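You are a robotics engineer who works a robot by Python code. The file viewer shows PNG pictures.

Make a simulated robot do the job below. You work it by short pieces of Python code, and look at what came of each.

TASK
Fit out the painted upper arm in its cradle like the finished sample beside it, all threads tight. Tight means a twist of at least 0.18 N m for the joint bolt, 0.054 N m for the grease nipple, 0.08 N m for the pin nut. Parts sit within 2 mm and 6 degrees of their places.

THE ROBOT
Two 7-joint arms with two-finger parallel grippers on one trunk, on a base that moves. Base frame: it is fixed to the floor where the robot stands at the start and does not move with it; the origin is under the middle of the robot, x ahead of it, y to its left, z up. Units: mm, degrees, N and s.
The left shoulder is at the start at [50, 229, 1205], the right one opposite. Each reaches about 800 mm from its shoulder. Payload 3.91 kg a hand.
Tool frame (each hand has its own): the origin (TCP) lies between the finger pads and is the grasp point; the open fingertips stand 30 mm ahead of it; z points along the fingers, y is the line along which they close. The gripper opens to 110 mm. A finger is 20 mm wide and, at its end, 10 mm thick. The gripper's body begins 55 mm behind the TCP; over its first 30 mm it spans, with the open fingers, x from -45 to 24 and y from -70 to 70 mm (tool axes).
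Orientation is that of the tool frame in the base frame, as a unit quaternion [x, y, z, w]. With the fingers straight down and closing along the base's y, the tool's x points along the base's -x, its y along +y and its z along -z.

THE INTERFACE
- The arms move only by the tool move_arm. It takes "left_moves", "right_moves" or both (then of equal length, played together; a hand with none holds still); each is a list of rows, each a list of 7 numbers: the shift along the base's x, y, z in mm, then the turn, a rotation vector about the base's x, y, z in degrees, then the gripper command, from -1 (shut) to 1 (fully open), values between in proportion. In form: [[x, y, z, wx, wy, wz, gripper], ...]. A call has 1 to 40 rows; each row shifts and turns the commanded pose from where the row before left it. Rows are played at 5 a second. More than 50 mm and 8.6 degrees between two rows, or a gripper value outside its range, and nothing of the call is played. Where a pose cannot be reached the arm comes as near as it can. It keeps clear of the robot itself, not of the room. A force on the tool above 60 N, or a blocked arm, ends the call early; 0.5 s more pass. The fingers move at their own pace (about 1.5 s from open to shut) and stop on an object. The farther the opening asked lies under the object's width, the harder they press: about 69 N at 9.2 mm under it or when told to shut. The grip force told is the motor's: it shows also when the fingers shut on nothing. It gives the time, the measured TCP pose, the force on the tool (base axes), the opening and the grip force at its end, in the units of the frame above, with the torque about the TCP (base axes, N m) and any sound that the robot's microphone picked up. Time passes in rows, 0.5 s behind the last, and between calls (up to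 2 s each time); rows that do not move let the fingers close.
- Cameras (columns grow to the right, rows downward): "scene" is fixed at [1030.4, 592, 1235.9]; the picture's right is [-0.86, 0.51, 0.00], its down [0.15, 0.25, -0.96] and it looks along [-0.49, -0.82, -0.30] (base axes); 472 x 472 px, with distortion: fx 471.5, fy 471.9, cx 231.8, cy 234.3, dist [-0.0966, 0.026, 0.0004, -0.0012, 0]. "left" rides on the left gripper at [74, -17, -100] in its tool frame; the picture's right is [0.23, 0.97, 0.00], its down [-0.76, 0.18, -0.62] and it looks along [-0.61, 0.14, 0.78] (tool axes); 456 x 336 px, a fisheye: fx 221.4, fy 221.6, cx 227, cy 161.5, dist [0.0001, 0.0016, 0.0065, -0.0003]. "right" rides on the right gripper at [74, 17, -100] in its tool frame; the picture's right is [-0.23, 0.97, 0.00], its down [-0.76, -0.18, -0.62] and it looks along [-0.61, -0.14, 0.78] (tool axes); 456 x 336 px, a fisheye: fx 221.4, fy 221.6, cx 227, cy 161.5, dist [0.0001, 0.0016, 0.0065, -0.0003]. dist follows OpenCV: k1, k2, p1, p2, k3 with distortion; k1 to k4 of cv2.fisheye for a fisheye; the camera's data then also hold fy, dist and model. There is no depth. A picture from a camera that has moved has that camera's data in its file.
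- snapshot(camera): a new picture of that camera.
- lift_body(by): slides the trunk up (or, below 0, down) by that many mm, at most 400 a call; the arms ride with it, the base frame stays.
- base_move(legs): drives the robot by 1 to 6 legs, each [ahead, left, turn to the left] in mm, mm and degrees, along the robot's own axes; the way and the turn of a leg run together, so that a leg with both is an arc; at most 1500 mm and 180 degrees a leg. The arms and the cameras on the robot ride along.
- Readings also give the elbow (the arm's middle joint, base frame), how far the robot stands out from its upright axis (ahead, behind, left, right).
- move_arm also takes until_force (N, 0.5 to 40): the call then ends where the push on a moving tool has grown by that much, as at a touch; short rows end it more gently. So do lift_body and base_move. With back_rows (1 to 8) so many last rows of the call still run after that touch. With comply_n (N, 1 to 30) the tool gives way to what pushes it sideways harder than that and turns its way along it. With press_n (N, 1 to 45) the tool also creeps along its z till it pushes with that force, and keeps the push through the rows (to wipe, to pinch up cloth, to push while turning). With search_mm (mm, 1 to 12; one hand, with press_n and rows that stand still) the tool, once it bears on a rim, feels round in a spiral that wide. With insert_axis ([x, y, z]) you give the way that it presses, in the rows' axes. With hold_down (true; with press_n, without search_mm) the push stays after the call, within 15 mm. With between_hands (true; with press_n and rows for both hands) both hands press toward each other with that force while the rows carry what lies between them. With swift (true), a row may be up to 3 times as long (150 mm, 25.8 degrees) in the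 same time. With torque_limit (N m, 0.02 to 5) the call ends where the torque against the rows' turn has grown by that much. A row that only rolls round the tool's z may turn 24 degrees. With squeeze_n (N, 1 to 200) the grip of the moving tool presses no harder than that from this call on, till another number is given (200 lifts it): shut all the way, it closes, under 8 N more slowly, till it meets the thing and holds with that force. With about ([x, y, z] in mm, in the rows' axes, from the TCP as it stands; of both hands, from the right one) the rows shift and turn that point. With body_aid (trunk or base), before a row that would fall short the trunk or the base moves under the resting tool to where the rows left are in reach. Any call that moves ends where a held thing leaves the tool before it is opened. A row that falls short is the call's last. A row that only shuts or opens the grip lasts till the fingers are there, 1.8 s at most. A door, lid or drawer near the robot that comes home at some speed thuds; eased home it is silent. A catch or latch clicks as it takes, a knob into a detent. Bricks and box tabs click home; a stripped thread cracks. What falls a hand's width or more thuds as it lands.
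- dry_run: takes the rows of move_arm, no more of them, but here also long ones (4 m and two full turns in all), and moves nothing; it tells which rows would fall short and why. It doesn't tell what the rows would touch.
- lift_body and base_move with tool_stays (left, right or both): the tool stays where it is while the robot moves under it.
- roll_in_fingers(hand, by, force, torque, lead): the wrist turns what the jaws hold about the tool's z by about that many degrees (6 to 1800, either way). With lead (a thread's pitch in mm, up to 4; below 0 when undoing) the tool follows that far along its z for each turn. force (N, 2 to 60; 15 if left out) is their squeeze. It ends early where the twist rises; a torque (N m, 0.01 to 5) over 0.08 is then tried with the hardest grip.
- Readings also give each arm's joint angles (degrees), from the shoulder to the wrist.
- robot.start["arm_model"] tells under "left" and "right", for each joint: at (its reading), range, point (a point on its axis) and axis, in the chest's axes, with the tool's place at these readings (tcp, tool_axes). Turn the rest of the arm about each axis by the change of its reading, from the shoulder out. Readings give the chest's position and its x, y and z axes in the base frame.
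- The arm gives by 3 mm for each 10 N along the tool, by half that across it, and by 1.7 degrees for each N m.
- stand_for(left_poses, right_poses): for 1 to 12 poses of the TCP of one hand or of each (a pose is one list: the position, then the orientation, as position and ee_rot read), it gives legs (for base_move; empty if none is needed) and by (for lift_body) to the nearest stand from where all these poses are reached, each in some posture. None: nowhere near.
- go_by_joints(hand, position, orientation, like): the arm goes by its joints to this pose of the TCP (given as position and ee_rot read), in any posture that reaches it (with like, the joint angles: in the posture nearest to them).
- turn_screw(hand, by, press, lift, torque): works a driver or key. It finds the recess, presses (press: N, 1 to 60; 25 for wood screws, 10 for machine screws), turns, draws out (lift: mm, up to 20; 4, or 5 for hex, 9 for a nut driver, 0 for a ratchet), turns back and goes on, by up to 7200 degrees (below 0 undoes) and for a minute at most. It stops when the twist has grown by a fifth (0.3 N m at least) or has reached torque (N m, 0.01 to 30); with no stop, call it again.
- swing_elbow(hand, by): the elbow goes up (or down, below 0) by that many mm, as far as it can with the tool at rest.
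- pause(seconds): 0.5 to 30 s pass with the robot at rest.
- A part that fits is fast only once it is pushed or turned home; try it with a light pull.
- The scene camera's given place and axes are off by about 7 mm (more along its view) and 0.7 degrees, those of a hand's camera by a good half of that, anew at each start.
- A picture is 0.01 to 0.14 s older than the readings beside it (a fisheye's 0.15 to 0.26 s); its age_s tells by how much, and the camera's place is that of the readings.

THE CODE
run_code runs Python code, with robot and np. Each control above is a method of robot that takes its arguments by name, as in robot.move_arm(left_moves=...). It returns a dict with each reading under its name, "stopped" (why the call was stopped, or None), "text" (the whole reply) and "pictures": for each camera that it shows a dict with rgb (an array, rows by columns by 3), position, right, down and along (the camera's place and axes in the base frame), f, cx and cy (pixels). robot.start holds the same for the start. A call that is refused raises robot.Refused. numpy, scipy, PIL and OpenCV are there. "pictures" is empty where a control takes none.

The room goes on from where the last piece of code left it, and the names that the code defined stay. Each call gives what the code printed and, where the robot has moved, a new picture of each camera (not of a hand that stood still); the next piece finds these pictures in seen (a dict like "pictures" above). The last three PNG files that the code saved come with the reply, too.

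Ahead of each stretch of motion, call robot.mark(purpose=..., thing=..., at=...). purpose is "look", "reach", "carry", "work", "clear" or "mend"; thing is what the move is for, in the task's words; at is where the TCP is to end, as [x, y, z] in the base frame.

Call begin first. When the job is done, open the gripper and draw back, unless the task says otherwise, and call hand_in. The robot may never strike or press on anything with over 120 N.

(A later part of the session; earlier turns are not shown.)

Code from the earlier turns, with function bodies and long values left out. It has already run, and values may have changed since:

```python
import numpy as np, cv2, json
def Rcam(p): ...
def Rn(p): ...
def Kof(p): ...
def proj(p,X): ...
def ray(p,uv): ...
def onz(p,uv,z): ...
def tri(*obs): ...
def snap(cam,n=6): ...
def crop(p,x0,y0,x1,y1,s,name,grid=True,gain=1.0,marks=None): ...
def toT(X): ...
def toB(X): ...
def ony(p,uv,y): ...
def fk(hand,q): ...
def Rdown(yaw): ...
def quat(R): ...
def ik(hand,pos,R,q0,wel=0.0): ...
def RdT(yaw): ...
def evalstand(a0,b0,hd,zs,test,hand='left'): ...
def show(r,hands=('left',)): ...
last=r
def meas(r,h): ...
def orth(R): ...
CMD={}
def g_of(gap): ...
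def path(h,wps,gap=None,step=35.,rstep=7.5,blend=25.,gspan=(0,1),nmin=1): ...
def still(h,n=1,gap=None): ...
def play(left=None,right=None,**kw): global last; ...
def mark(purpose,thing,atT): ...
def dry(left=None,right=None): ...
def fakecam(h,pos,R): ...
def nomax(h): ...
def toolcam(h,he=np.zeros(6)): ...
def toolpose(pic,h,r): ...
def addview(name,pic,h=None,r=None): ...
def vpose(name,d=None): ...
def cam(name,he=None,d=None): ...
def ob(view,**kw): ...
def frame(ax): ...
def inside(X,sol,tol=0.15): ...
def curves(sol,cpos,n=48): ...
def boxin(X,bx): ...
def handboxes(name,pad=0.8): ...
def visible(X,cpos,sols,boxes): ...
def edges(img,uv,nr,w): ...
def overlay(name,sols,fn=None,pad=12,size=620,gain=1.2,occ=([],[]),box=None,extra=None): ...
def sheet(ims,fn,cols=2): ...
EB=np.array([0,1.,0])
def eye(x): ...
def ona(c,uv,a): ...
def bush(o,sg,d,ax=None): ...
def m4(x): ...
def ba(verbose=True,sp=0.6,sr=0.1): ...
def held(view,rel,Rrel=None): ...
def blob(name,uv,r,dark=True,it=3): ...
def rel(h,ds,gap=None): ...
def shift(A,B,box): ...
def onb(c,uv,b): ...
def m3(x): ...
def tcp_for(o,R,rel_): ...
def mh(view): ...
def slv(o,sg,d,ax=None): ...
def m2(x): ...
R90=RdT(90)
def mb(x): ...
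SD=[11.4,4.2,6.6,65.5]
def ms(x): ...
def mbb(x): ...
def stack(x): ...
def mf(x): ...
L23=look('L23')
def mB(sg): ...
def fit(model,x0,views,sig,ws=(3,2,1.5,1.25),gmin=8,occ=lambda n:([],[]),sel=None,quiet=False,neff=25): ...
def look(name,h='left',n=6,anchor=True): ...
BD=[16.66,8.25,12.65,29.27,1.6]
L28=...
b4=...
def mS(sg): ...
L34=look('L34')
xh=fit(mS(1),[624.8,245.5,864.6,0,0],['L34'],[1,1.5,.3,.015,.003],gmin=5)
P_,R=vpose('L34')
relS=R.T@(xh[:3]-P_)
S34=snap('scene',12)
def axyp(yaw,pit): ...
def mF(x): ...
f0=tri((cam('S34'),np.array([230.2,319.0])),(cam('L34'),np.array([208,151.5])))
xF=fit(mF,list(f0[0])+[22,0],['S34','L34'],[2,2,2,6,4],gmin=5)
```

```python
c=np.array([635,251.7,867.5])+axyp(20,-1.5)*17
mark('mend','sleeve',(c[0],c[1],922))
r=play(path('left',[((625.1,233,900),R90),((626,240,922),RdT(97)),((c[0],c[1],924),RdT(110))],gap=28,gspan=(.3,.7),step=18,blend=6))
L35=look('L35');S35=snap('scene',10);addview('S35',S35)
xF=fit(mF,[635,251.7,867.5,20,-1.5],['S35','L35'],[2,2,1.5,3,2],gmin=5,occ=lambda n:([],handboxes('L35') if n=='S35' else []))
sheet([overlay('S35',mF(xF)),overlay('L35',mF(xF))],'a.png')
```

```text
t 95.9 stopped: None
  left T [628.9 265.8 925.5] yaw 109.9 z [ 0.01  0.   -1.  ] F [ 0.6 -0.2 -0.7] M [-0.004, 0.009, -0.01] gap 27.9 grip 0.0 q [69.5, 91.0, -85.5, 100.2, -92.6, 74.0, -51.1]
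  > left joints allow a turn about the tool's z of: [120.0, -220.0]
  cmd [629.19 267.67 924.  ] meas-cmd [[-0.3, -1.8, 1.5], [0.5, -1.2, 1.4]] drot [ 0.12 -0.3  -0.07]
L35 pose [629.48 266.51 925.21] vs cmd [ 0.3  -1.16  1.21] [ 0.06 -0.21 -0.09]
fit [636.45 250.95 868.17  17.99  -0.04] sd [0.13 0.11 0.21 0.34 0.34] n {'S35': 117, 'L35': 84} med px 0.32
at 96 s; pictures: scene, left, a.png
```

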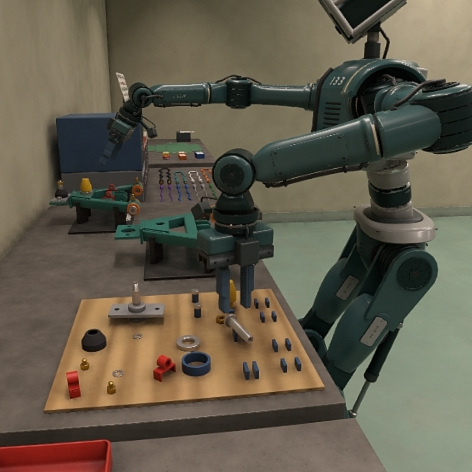

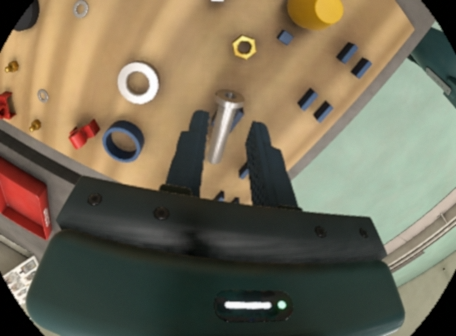

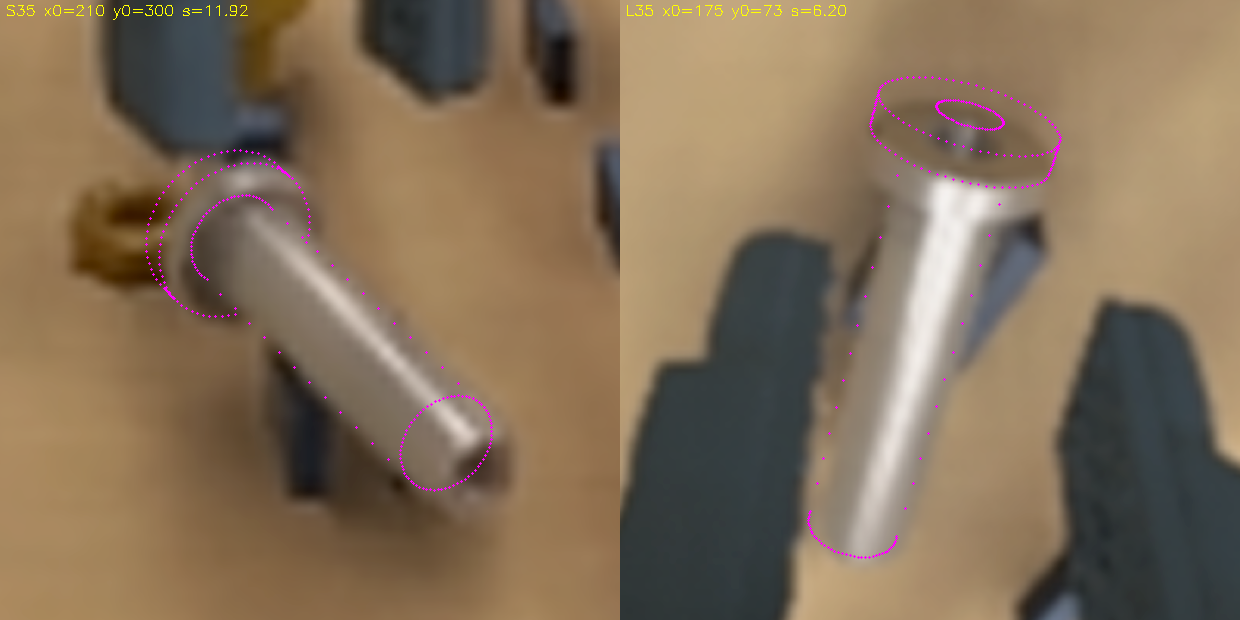

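```python
f0=tri((cam('S35'),np.array([230.3,319.0])),(cam('L35'),np.array([229.8,95.1])));n0=tri((cam('S35'),np.array([249.8,338.7])),(cam('L35'),np.array([213.8,157.0])));print(f0,n0,np.linalg.norm(n0[0]-f0[0]))
d=n0[0]-f0[0];yaw0=np.degrees(np.arctan2(-d[0],d[1]));p0_=np.degrees(np.arcsin(d[2]/np.linalg.norm(d)));print(yaw0,p0_)
xF=fit(mF,list(f0[0])+[yaw0,p0_],['S35','L35'],[1,1,1,2,1.5],gmin=5,ws=(1.5,1.25,1),occ=lambda n:([],handboxes('L35') if n=='S35' else []))
sheet([overlay('S35',mF(xF)),overlay('L35',mF(xF))],'a.png')
```

```text
(array([634.3, 254.2, 868.6]), [[-0.7, 0.2], [1.2, 0.8]]) (array([612.9, 314.4, 864.6]), [[-0.6, 0.2], [0.9, 0.6]]) 64.01562309311687
19.569370453899 -3.582446042772797
fit [634.67 254.1  868.5   18.98  -3.32] sd [0.15 0.12 0.21 0.29 0.37] n {'S35': 110, 'L35': 133} med px 0.25
at 96 s; pictures: a.png
```

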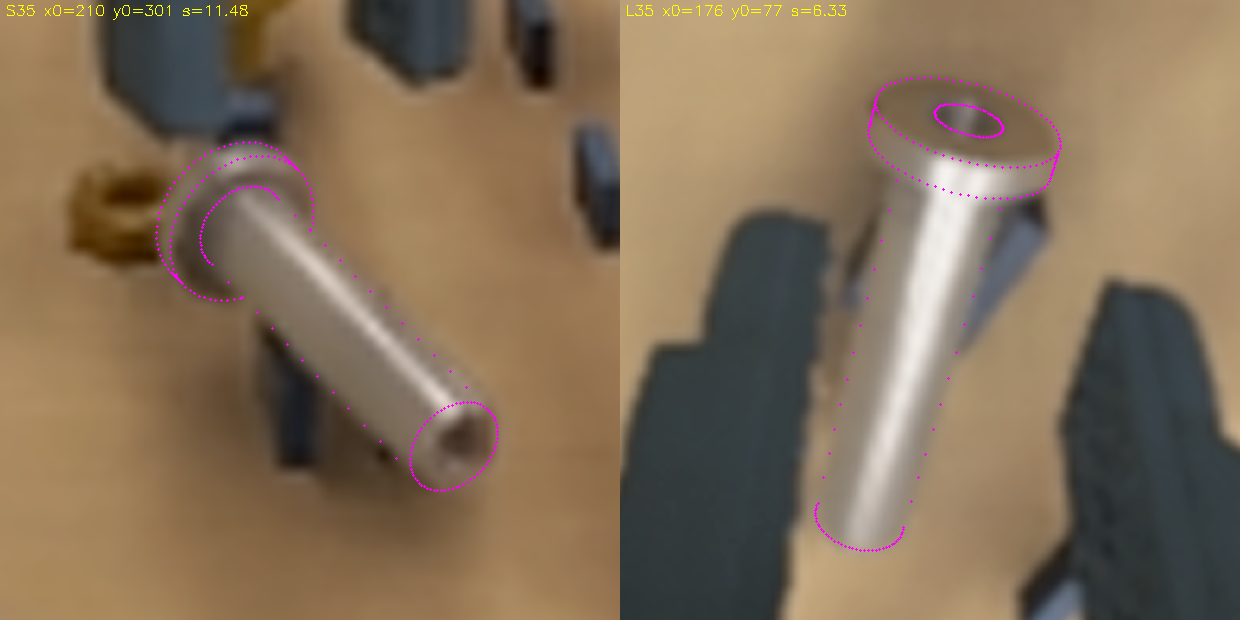

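```python
ax=axyp(19.0,-3.3);c=xF[:3]+ax*17.0
xt=-ax;yt=np.cross([0,0,-1.],xt);yt/=np.linalg.norm(yt);Rg=np.array([xt,yt,np.cross(xt,yt)]).T
tg=c-Rg[:,2]*25.0;print(tg,Rg)
mark('mend','sleeve',tg)
r=play(path('left',[(tg+[0,0,12],Rg),(tg,Rg)],step=12,blend=4),until_force=5)
L36=look('L36');S36=snap('scene',8);addview('S36',S36)
xF2=fit(mF,xF,['S36','L36'],[.7,.7,.5,.7,.7],gmin=5,ws=(2,1.5,1.25,1),occ=lambda n:([],handboxes('L36') if n=='S36' else []))
P_,R=vpose('L36');print('flange in tool',R.T@(xF2[:3]-P_),'axis',R.T@axyp(*xF2[3:]))
sheet([overlay('S36',mF(xF2)),overlay('L36',mF(xF2))],'a.png')
```

```text
[628.67 271.51 892.48] [[ 0.33 -0.95  0.02]
 [-0.94 -0.33 -0.05]
 [ 0.06 -0.   -1.  ]]
t 98.2 stopped: None
  left T [628.5 270.  891.1] yaw 108.7 z [ 0.02 -0.05 -1.  ] F [ 0.7  0.2 -0.7] M [-0.048, -0.041, -0.03] gap 27.9 grip 0.0 q [66.0, 90.2, -88.0, 97.0, -90.0, 66.4, -55.6]
  > left joints allow a turn about the tool's z of: [110.0, -220.0]
  cmd [628.67 271.51 892.48] meas-cmd [[-0.2, -1.5, -1.4], [-0.2, -1.6, -0.1]] drot [ 0.14  0.03 -0.29]
L36 pose [628.58 270.32 891.44] vs cmd [-0.1  -1.19 -1.03] [ 0.16  0.04 -0.25]
fit [635.14 253.87 868.17  18.97  -4.76] sd [0.13 0.21 0.24 0.17 0.29] n {'S36': 70, 'L36': 77} med px 0.30
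flange in tool [16.39 -0.92 24.21] axis [-1.    0.    0.03]
at 98 s; pictures: scene, left, a.png
```

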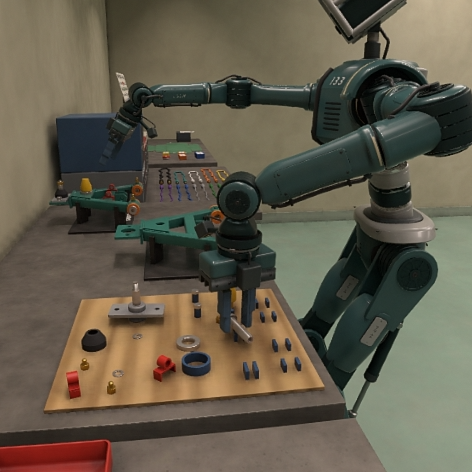

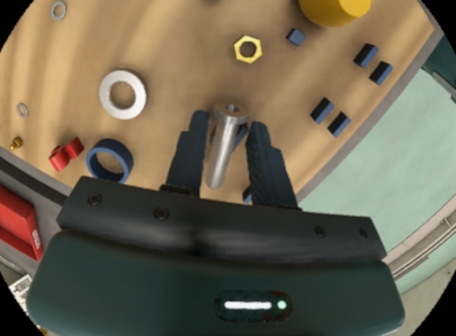

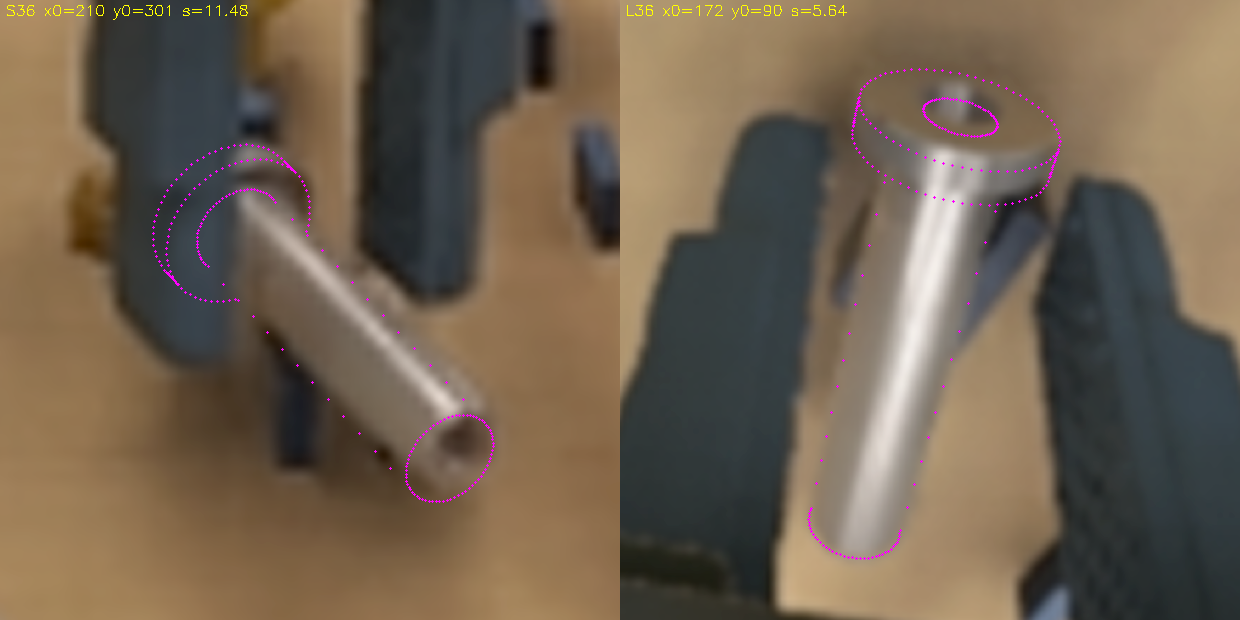

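```python
r=play(still('left',1,gap=0))
if 9<r['left_finger_gap']<15:
    p0=CMD['left'][0]
    mark('carry','sleeve',(626,262,945))
    r=play(path('left',[(p0+[0,0,20],None),((624,262,940),RdT(100))],step=25,blend=8))
    L37=look('L37');S37=snap('scene',12);addview('S37',S37)
    def mT(view):
        P_,R=vpose(view)
        return lambda x:[slv(P_+R@x[:3],1,SD,ax=R@np.array([-1,np.radians(x[3]),np.radians(x[4])]))]
    xT=fit(mT('L37'),[17.5,0,24,0,0],['S37','L37'],[1,.3,1,.3,2],gmin=5,ws=(2,1.5,1.25,1),occ=lambda n:([],handboxes('L37') if n=='S37' else []))
    sheet([overlay('S37',mT('L37')(xT)),overlay('L37',mT('L37')(xT))],'a.png')
```

```text
t 99.0 stopped: None
  left T [628.5 270.  891.2] yaw 108.7 z [ 0.02 -0.05 -1.  ] F [ 0.5 -0.5 -0.5] M [0.0, 0.0, 0.02] gap 12.2 grip 69.0 q [66.0, 90.2, -88.0, 97.0, -90.0, 66.4, -55.6]
  > left joints allow a turn about the tool's z of: [110.0, -220.0]
  cmd [628.58 270.32 891.44] meas-cmd [[-0.1, -0.3, -0.2], [-0.1, -0.4, 0.9]] drot [-0.03 -0.01 -0.04]
t 100.3 stopped: None
  left T [624.2 264.5 939.5] yaw 100.4 z [ 0. -0. -1.] F [-0.5 -0.1  0.5] M [0.003, 0.045, -0.03] gap 12.2 grip 69.3 q [69.1, 92.5, -82.8, 102.4, -92.1, 76.3, -60.2]
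  > left joints allow a turn about the tool's z of: [110.0, -230.0]
  cmd [624. 262. 940.] meas-cmd [[0.2, 2.5, -0.5], [0.3, 1.7, 0.7]] drot [-0.01 -0.26  0.43]
L37 pose [624.6  264.19 940.21] vs cmd [0.6  2.19 0.21] [-0.05 -0.21  0.31]
fit [18.19 -0.   23.85  0.42 -0.62] sd [0.15 0.1  0.29 0.17 0.33] n {'S37': 54, 'L37': 110} med px 0.25
at 100 s; pictures: scene, left, a.png
```

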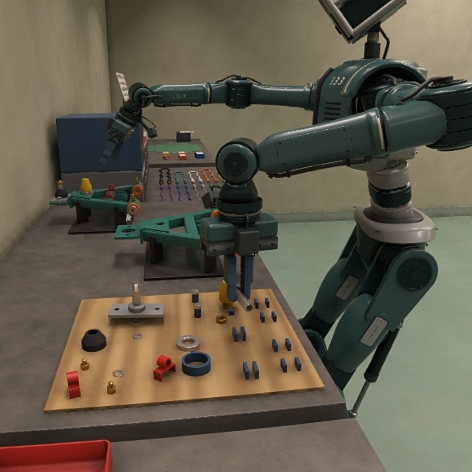

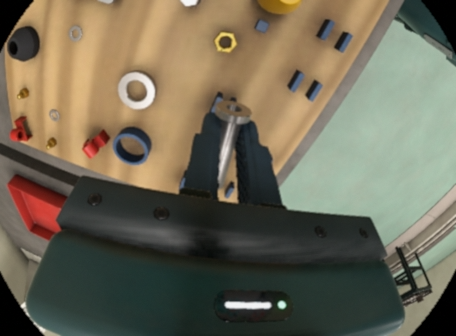

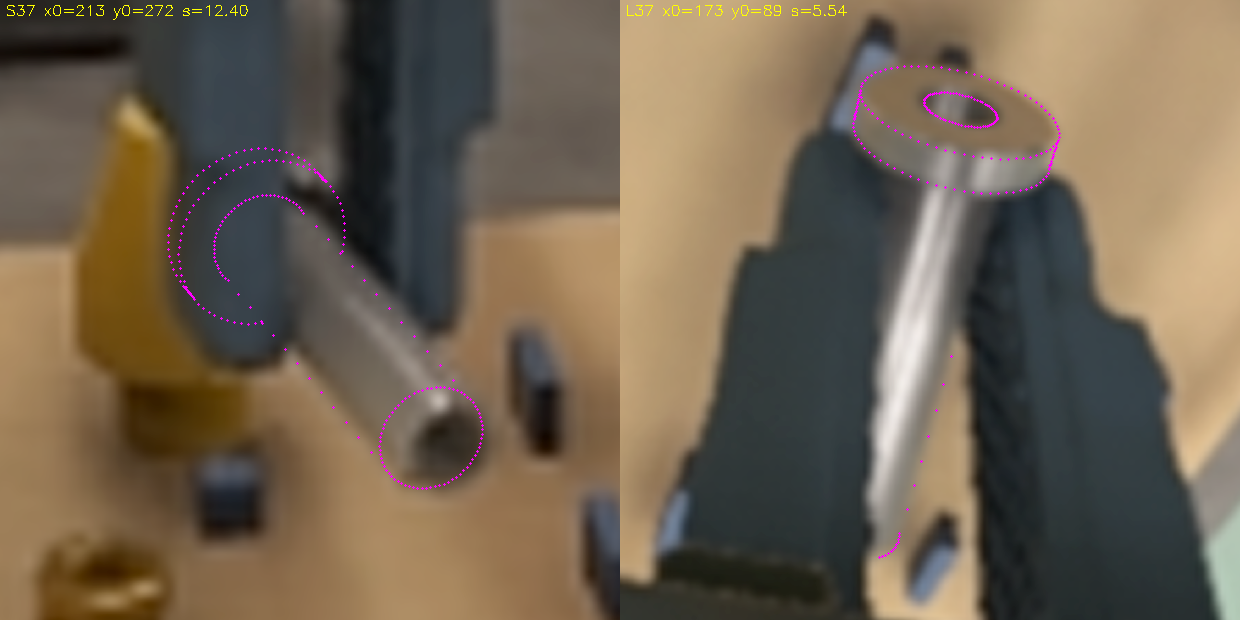

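```python
tg=np.array([599.2,-336.3,933.3])
rows=path('left',[((618,200,985),R90),((600,-345,998),None),((tg[0],tg[1]-14,945),None),(tg,None)],step=35,blend=18)
t=dry(rows)
if 'every row' in t:
    mark('carry','sleeve',tg)
    r=play(rows)
    L38=look('L38');S38=snap('scene',12);addview('S38',S38)
    b3=bush((599,-252.9-30.2,909.7),1,BD)
    hs=mT('L38')(xT)
    sheet([overlay('L38',hs+[b3]),overlay('S38',hs+[b3,b4])],'a.png')
    crop(L38,40,80,300,215,5,'b.png',gain=1.5);crop(L32,40,80,300,215,5,'c.png',gain=1.5)
```

```text
22 rows; every row is in reach
t 105.2 stopped: None
  left T [ 597.4 -336.4  933.9] yaw 89.9 z [-0. -0. -1.] F [-0.3 -0.3  0.4] M [-0.039, 0.016, -0.03] gap 12.2 grip 69.1 q [76.6, -0.8, -88.0, 80.1, -103.5, 89.7, -0.1]
  > left joints allow a turn about the tool's z of: [170.0, -190.0]
  cmd [ 599.2 -336.3  933.3] meas-cmd [[-1.8, -0.1, 0.6], [-1.5, 0.0, 1.2]] drot [-0.19  0.13 -0.13]
L38 pose [ 597.66 -335.89  934.35] vs cmd [-1.54  0.41  1.05] [-0.13  0.08 -0.13]
Traceback (most recent call last):
  File "code67", line 12, in <module>
    crop(L38,40,80,300,215,5,'b.png',gain=1.5);crop(L32,40,80,300,215,5,'c.png',gain=1.5)
                                                    ^^^
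NameError: name 'L32' is not defined
at 105 s; pictures: scene, left, a.png, b.png
```

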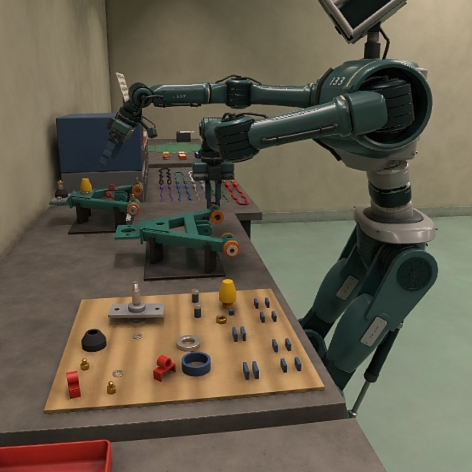

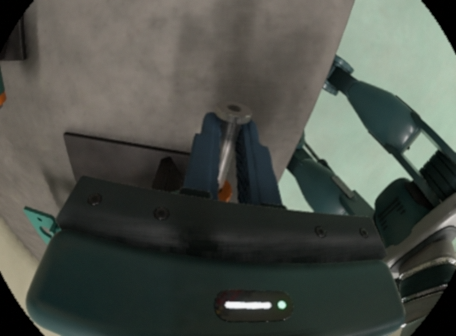

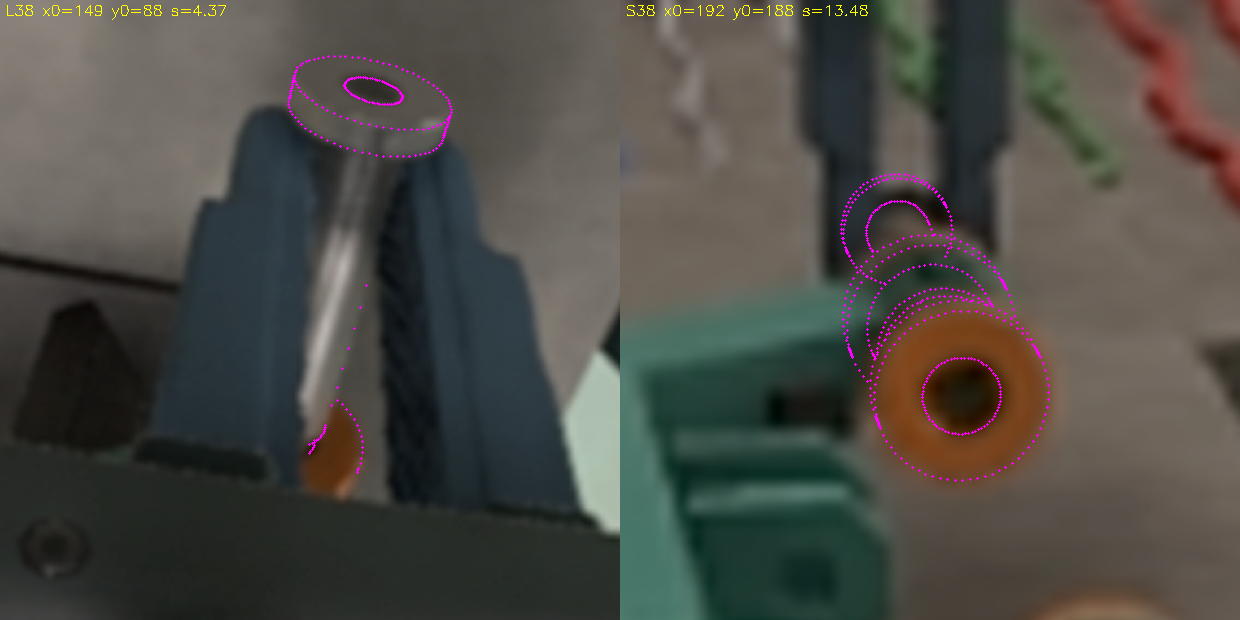

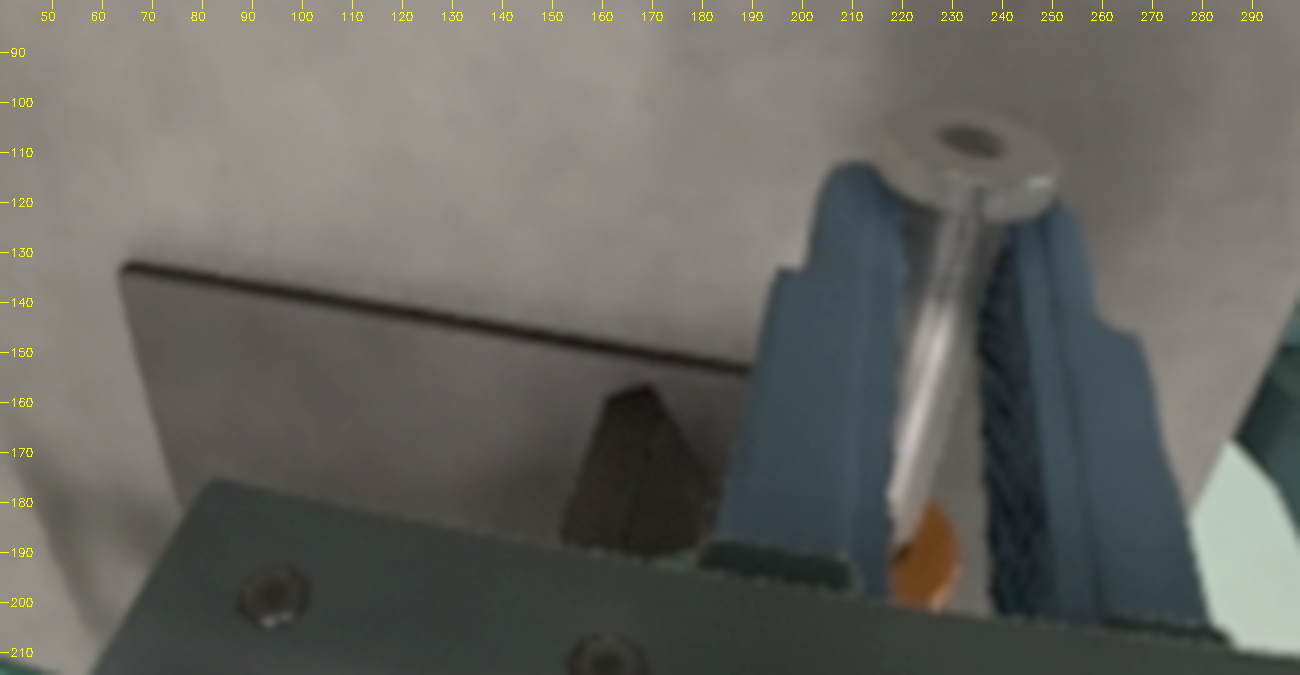

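```python
mark('work','sleeve',(599.3,-297,933.1))
r=play(rel('left',[(1.7,1.5,-1.2),(0,2,0),(0,2.5,0),(0,3,0)]+[(0,5,0)]*6),until_force=6)
L39=look('L39',anchor=False)
crop(L39,160,95,290,210,6,'a.png',gain=1.4)
```

```text
t 106.8 stopped: stopped in row 6 (left hand): the force on the tool changed by as much as was asked; the commanded pose now lies on the row's line, as far along as the tool got
  left T [ 599.7 -329.8  933.3] yaw 90.0 z [-0.  0. -1.] F [-1.7  1.   1.8] M [0.122, 0.071, 0.07] gap 12.2 grip 69.1 q [76.6, 0.2, -88.1, 80.8, -103.4, 89.8, -0.3]
  > left joints allow a turn about the tool's z of: [170.0, -190.0]
  > stopped in row 6 (left hand): the force on the tool changed by as much as was asked; the commanded pose now lies on the row's line, as far along as the tool got
  cmd [ 599.36 -296.89  933.15] meas-cmd [[0.3, -32.9, 0.1], [0.7, -32.8, 0.6]] drot [0.13 0.19 0.03]
  re-anchored [ 599.85 -329.74  933.53]
L39 pose [ 599.85 -329.21  933.5 ] vs cmd [ 0.    0.54 -0.03] [ 0.08  0.13 -0.04]
at 107 s; pictures: scene, left, a.png
```

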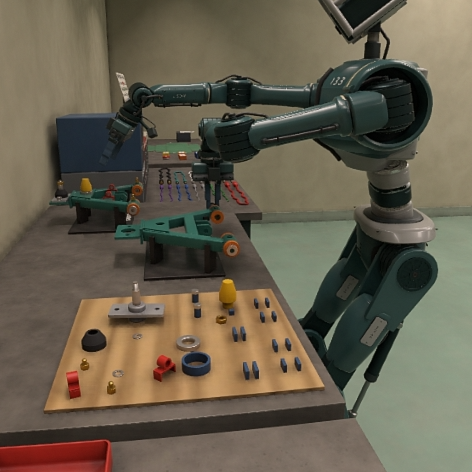

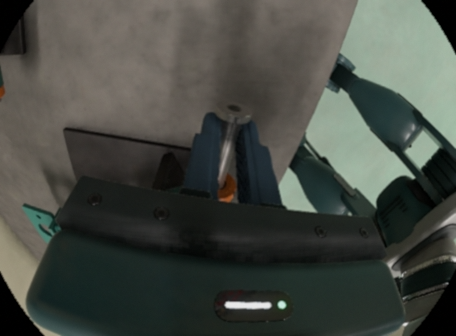

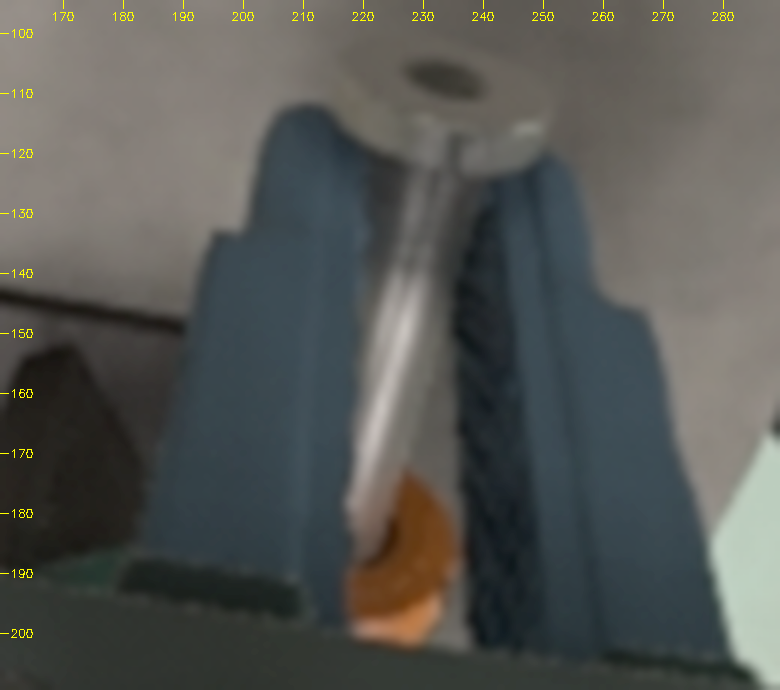

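```python
hs=mT('L39')(xT);print('nose',hs[0][0]+hs[0][1]*65.5)
def mO(x): return [(np.array(x[:3]),EB,[(0,16.66),(8.25,16.66)],[])]
xo=fit(mO,[599,-283.3,909.7],['L39'],[1.5,1,1],gmin=6,occ=lambda n:(hs,[]))
xo8=fit(mO,[599,-283.3,909.7],['L38'],[1.5,1,1],gmin=6,occ=lambda n:(mT('L38')(xT),[]))
sheet([overlay('L39',hs+[bush(xo,1,BD)],box=(200,160,48),gain=1.6),overlay('L39',[bush(xo+[0,0,500],1,BD)],box=(200,160,48),gain=1.6)],'a.png')
```

```text
nose [ 599.35 -281.87  910.42]
fit [ 599.4  -282.9   910.07] sd [0.34 0.7  0.74] n {'L39': 5} med px 0.09
fit [ 599.56 -283.35  909.61] sd [0.28 0.73 0.75] n {'L38': 8} med px 0.11
at 107 s; pictures: a.png
```

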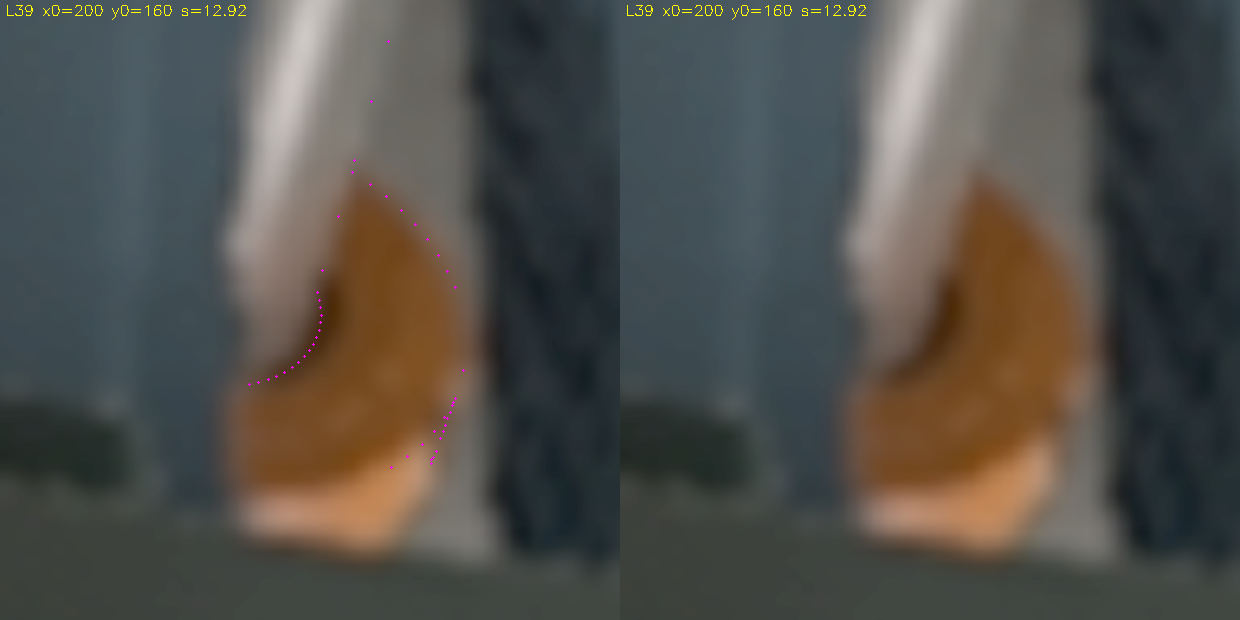

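```python
r=play(rel('left',[(-.7,1,.7),(0,2.5,0),(0,3.5,0)]+[(0,5,0)]*5),until_force=9)
L40=look('L40',anchor=False)
crop(L40,160,95,290,210,6,'a.png',gain=1.4)
```

```text
t 108.8 stopped: None
  left T [ 598.8 -297.6  935. ] yaw 89.9 z [-0.   -0.01 -1.  ] F [-0.8 -1.   5.5] M [0.052, -0.022, 0.0] gap 12.2 grip 68.8 q [76.5, 6.4, -88.1, 88.2, -103.4, 89.7, 0.8]
  > left joints allow a turn about the tool's z of: [170.0, -180.0]
  cmd [ 599.15 -297.74  934.23] meas-cmd [[-0.3, 0.1, 0.8], [0.5, -0.8, 0.5]] drot [-0.35  0.1  -0.07]
L40 pose [ 599.24 -297.92  934.33] vs cmd [ 0.09 -0.17  0.1 ] [-0.27  0.05 -0.12]
at 109 s; pictures: scene, left, a.png
```

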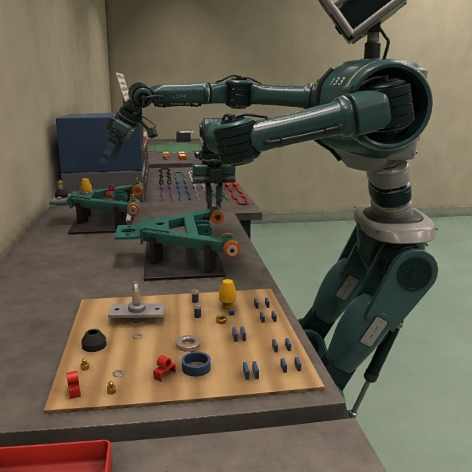

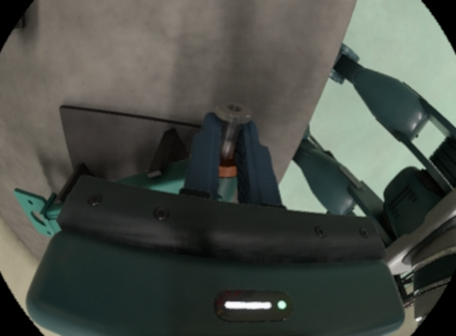

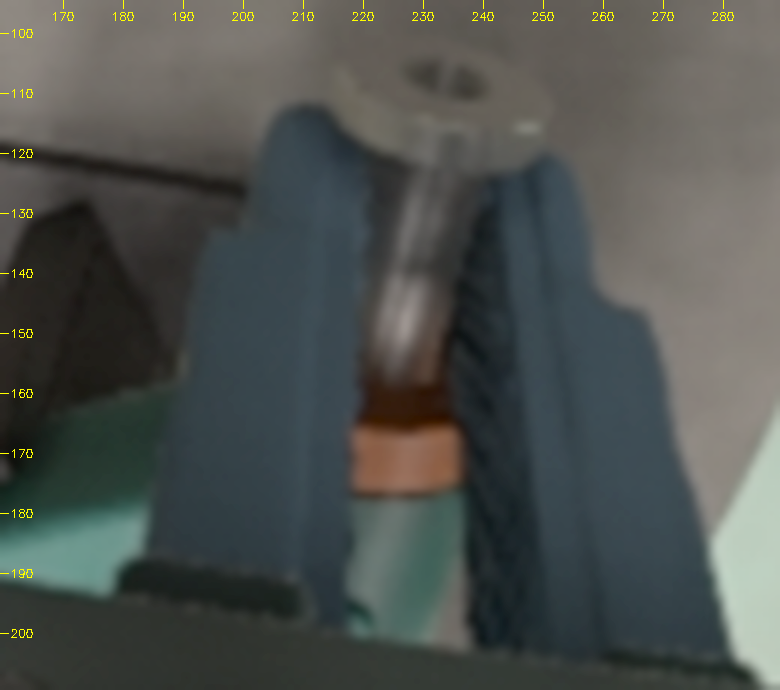

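```python
mark('work','sleeve',(599.2,-297.6,932))
r=play(still('left',1,gap=33))
r=play(rel('left',[(0,-9,0),(0,-14,-1),(0,-10,-1)])+still('left',1,gap=3))
r=play(rel('left',[(0,4,0)]+[(0,5,0)]*5+[(0,3,0),(0,2,0),(0,2,0),(0,2,0),(0,2,0)]),until_force=12)
L41=look('L41',anchor=False)
```

```text
t 110.0 stopped: None
  left T [ 598.9 -297.4  935.1] yaw 89.9 z [-0. -0. -1.] F [-0.3  0.5  0.1] M [0.03, -0.02, 0.0] gap 33.5 grip 0.0 q [76.5, 6.3, -88.1, 88.1, -103.3, 89.9, 0.8]
  > left joints allow a turn about the tool's z of: [170.0, -180.0]
  cmd [ 599.15 -297.74  934.23] meas-cmd [[-0.3, 0.4, 0.9], [0.4, -0.6, 0.3]] drot [-0.1   0.06 -0.07]
t 111.7 stopped: None
  left T [ 599.9 -332.2  929.8] yaw 89.9 z [-0.  0. -1.] F [0.2 0.2 0.4] M [-0.005, -0.013, 0.0] gap 3.0 grip 0.1 q [76.5, 0.0, -88.4, 80.3, -103.5, 89.3, -0.5]
  > left joints allow a turn about the tool's z of: [170.0, -190.0]
  cmd [ 599.15 -330.74  932.23] meas-cmd [[0.7, -1.4, -2.4], [2.0, -0.5, -1.2]] drot [ 0.06  0.1  -0.07]
t 114.5 stopped: stopped in row 11 (left hand): the force on the tool changed by as much as was asked; the commanded pose now lies on the row's line, as far along as the tool got
  left T [ 597.2 -298.5  932. ] yaw 89.8 z [-0.   -0.01 -1.  ] F [ 0.5 -3.7 -0.1] M [-0.058, 0.009, 0.03] gap 2.9 grip 0.4 q [76.3, 6.5, -88.4, 88.4, -103.5, 89.2, 0.8]
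  > left joints allow a turn about the tool's z of: [170.0, -180.0]
  > stopped in row 11 (left hand): the force on the tool changed by as much as was asked; the commanded pose now lies on the row's line, as far along as the tool got
  cmd [ 599.15 -290.74  932.23] meas-cmd [[-2.0, -7.8, -0.2], [-0.5, -7.8, -0.5]] drot [-0.35  0.1  -0.23]
  re-anchored [ 597.9  -298.54  931.86]
L41 pose [ 598.19 -298.23  931.71] vs cmd [ 0.29  0.32 -0.14] [-0.39  0.11 -0.28]
at 115 s; pictures: scene, left
```

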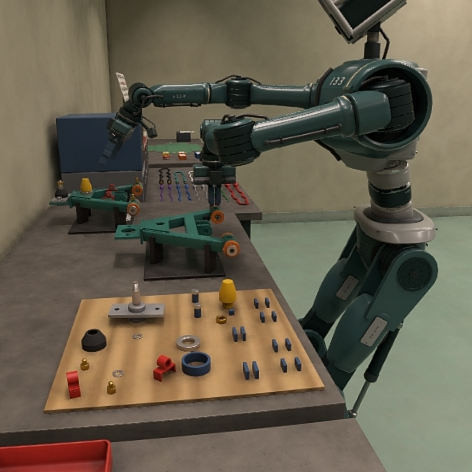

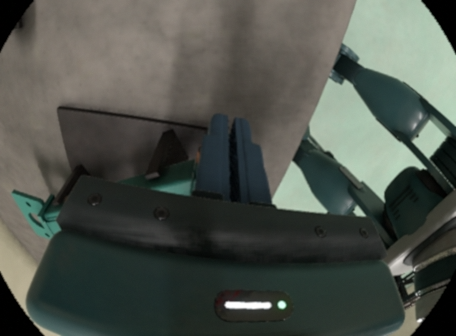

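```python
r=play(rel('left',[(0,3,0)]*4+[(0,2,0)]*3),until_force=34)
look('L42')
p0=CMD['left'][0]
mark('clear','sleeve',(600,-215,1000))
r=play(path('left',[(p0+[0,-12,10],R90),(p0+[0,-10,58],None),((600,-215,1000),None)],gap=60,gspan=(.3,1),blend=12))
L43=look('L43');S43=snap('scene',10);addview('S43',S43)
xe=fit(stack,[599,-252.8,909.7,0,8.3],['L43'],[1,1.5,.5,.01,.3],gmin=6)
hs=slv((xe[0],xe[1]-21.95-xe[4]-4.2,xe[2]),1,SD)
sheet([overlay('L43',[hs]+stack(xe)),overlay('L43',[bush(xo+[0,0,500],1,BD)],box=(200,0,110))],'a.png')
```

```text
t 116.5 stopped: stopped in row 7 (left hand): the force on the tool changed by as much as was asked; the commanded pose now lies on the row's line, as far along as the tool got
  left T [ 596.  -297.5  931.6] yaw 89.5 z [ 0.   -0.04 -1.  ] F [ 1.6 -9.2 -2.7] M [-0.109, -0.023, 0.02] gap 2.8 grip 0.1 q [75.9, 8.1, -87.9, 90.6, -104.1, 87.5, 1.1]
  > left joints allow a turn about the tool's z of: [170.0, -180.0]
  > stopped in row 7 (left hand): the force on the tool changed by as much as was asked; the commanded pose now lies on the row's line, as far along as the tool got
  cmd [ 597.9  -280.54  931.86] meas-cmd [[-1.9, -16.9, -0.3], [-0.7, -17.9, 0.6]] drot [-2.54 -0.09 -0.48]
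  re-anchored [ 596.58 -297.96  932.02]
L42 pose [ 596.78 -297.71  932.05] vs cmd [0.2  0.25 0.03] [-2.61 -0.09 -0.46]
t 118.6 stopped: None
  left T [ 599.6 -211.6  998.5] yaw 90.0 z [-0.  0. -1.] F [ 0.1 -0.4 -0.4] M [-0.017, 0.015, 0.0] gap 59.8 grip 0.1 q [81.7, 22.0, -82.7, 105.1, -96.4, 96.2, 1.7]
  > left joints allow a turn about the tool's z of: [170.0, -170.0]
  cmd [ 600. -215. 1000.] meas-cmd [[-0.4, 3.4, -1.5], [0.8, 2.7, 0.7]] drot [0.06 0.1  0.03]
L43 pose [ 599.56 -211.78  999.31] vs cmd [-0.44  3.22 -0.69] [0.12 0.03 0.03]
fit [ 598.2  -253.26  910.4     0.      8.62] sd [0.13 0.11 0.42 0.   0.15] n {'L43': 205} med px 0.33
at 119 s; pictures: scene, left, a.png
```

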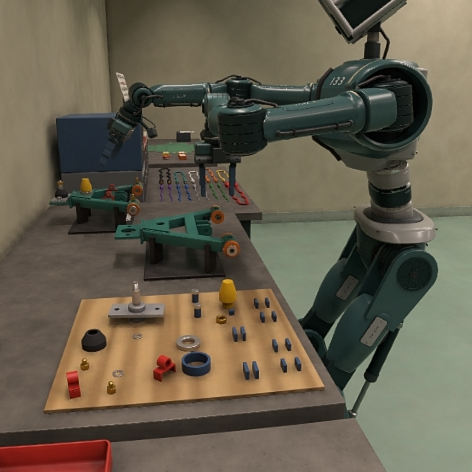

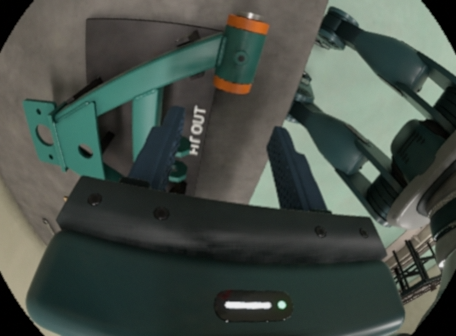

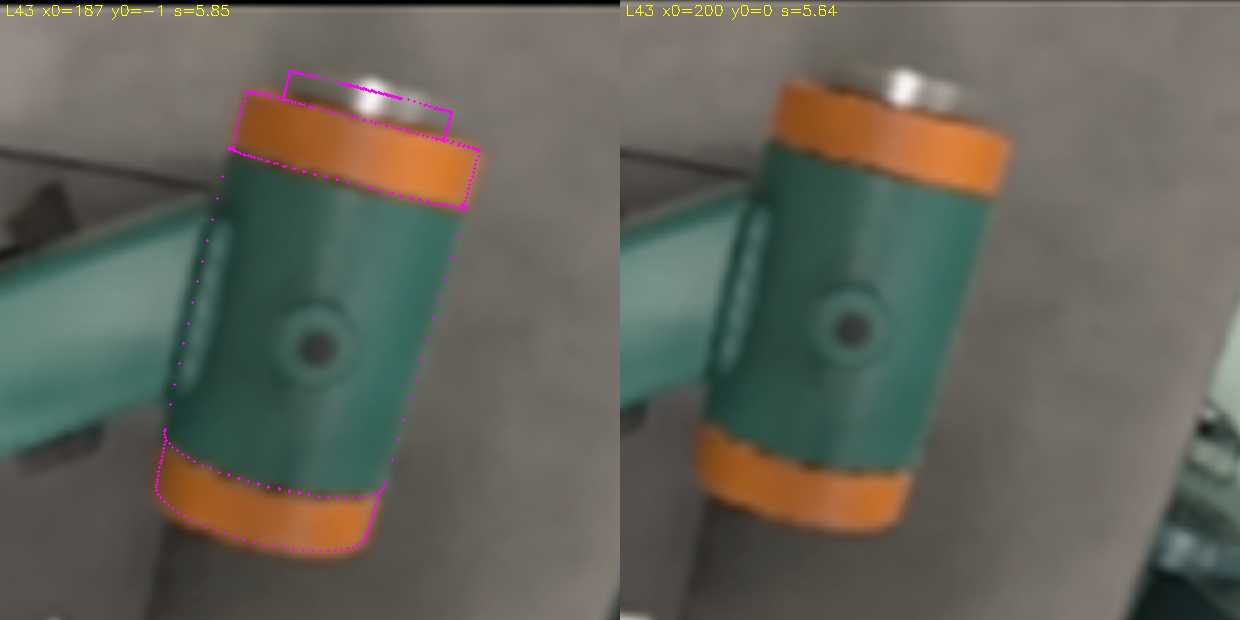

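```python
u=blob('L43',(240.5,58.3),3.2);print(u);ob('L43',nipR=tuple(u[0]))
print('far edge',onz(cam('R2'),(200,123),843),onz(cam('R2'),(300,89),843))
mark('reach','ball joint',(679,-111,1000))
r=robot.base_move(legs=[[61,112,0]]);last=r;show(r,('left','right'))
print(toT(list(r['chest position'])))
L44=look('L44',n=8);R44=look('R44','right',n=8)
crop(R44,120,20,300,140,7,'a.png',gain=1.2)
crop(L44,40,0,300,200,5,'b.png',gain=1.2)
```

```text
(array([240.82,  58.09]), np.float64(3.01), 0.06)
far edge [1147.21 -622.1   843.  ] [1125.42 -406.2   843.  ]
t 120.3 stopped: None
  left T [ 681.1 -112.   998.1] yaw 90.0 z [-0.  0. -1.] F [-0.1 -0.2 -0.4] M [0.017, -0.015, -0.01] gap 59.8 grip 0.0 q [81.6, 21.9, -82.8, 105.1, -96.5, 96.1, 1.8]
  right T [ 963.3 -391.6 1046.1] yaw -8.0 z [ 0.49 -0.07 -0.87] F [ 0.1 -0.4 -0.5] M [0.047, -0.035, 0.0] gap 110.1 grip 0.1 q [92.9, 17.9, -95.3, 42.7, -98.0, 61.8, -153.3]
[ 277.44  -81.19 1201.1 ]
L44 pose [ 680.   -112.11  998.38] vs cmd [80.44 99.67 -0.93] [ 0.14 -0.    0.05]
R44 pose [ 963.48 -391.45 1046.55] vs cmd [ 81.03 100.13   0.53] [-0.07  0.03  0.03]
at 120 s; pictures: scene, right, left, a.png, b.png
```

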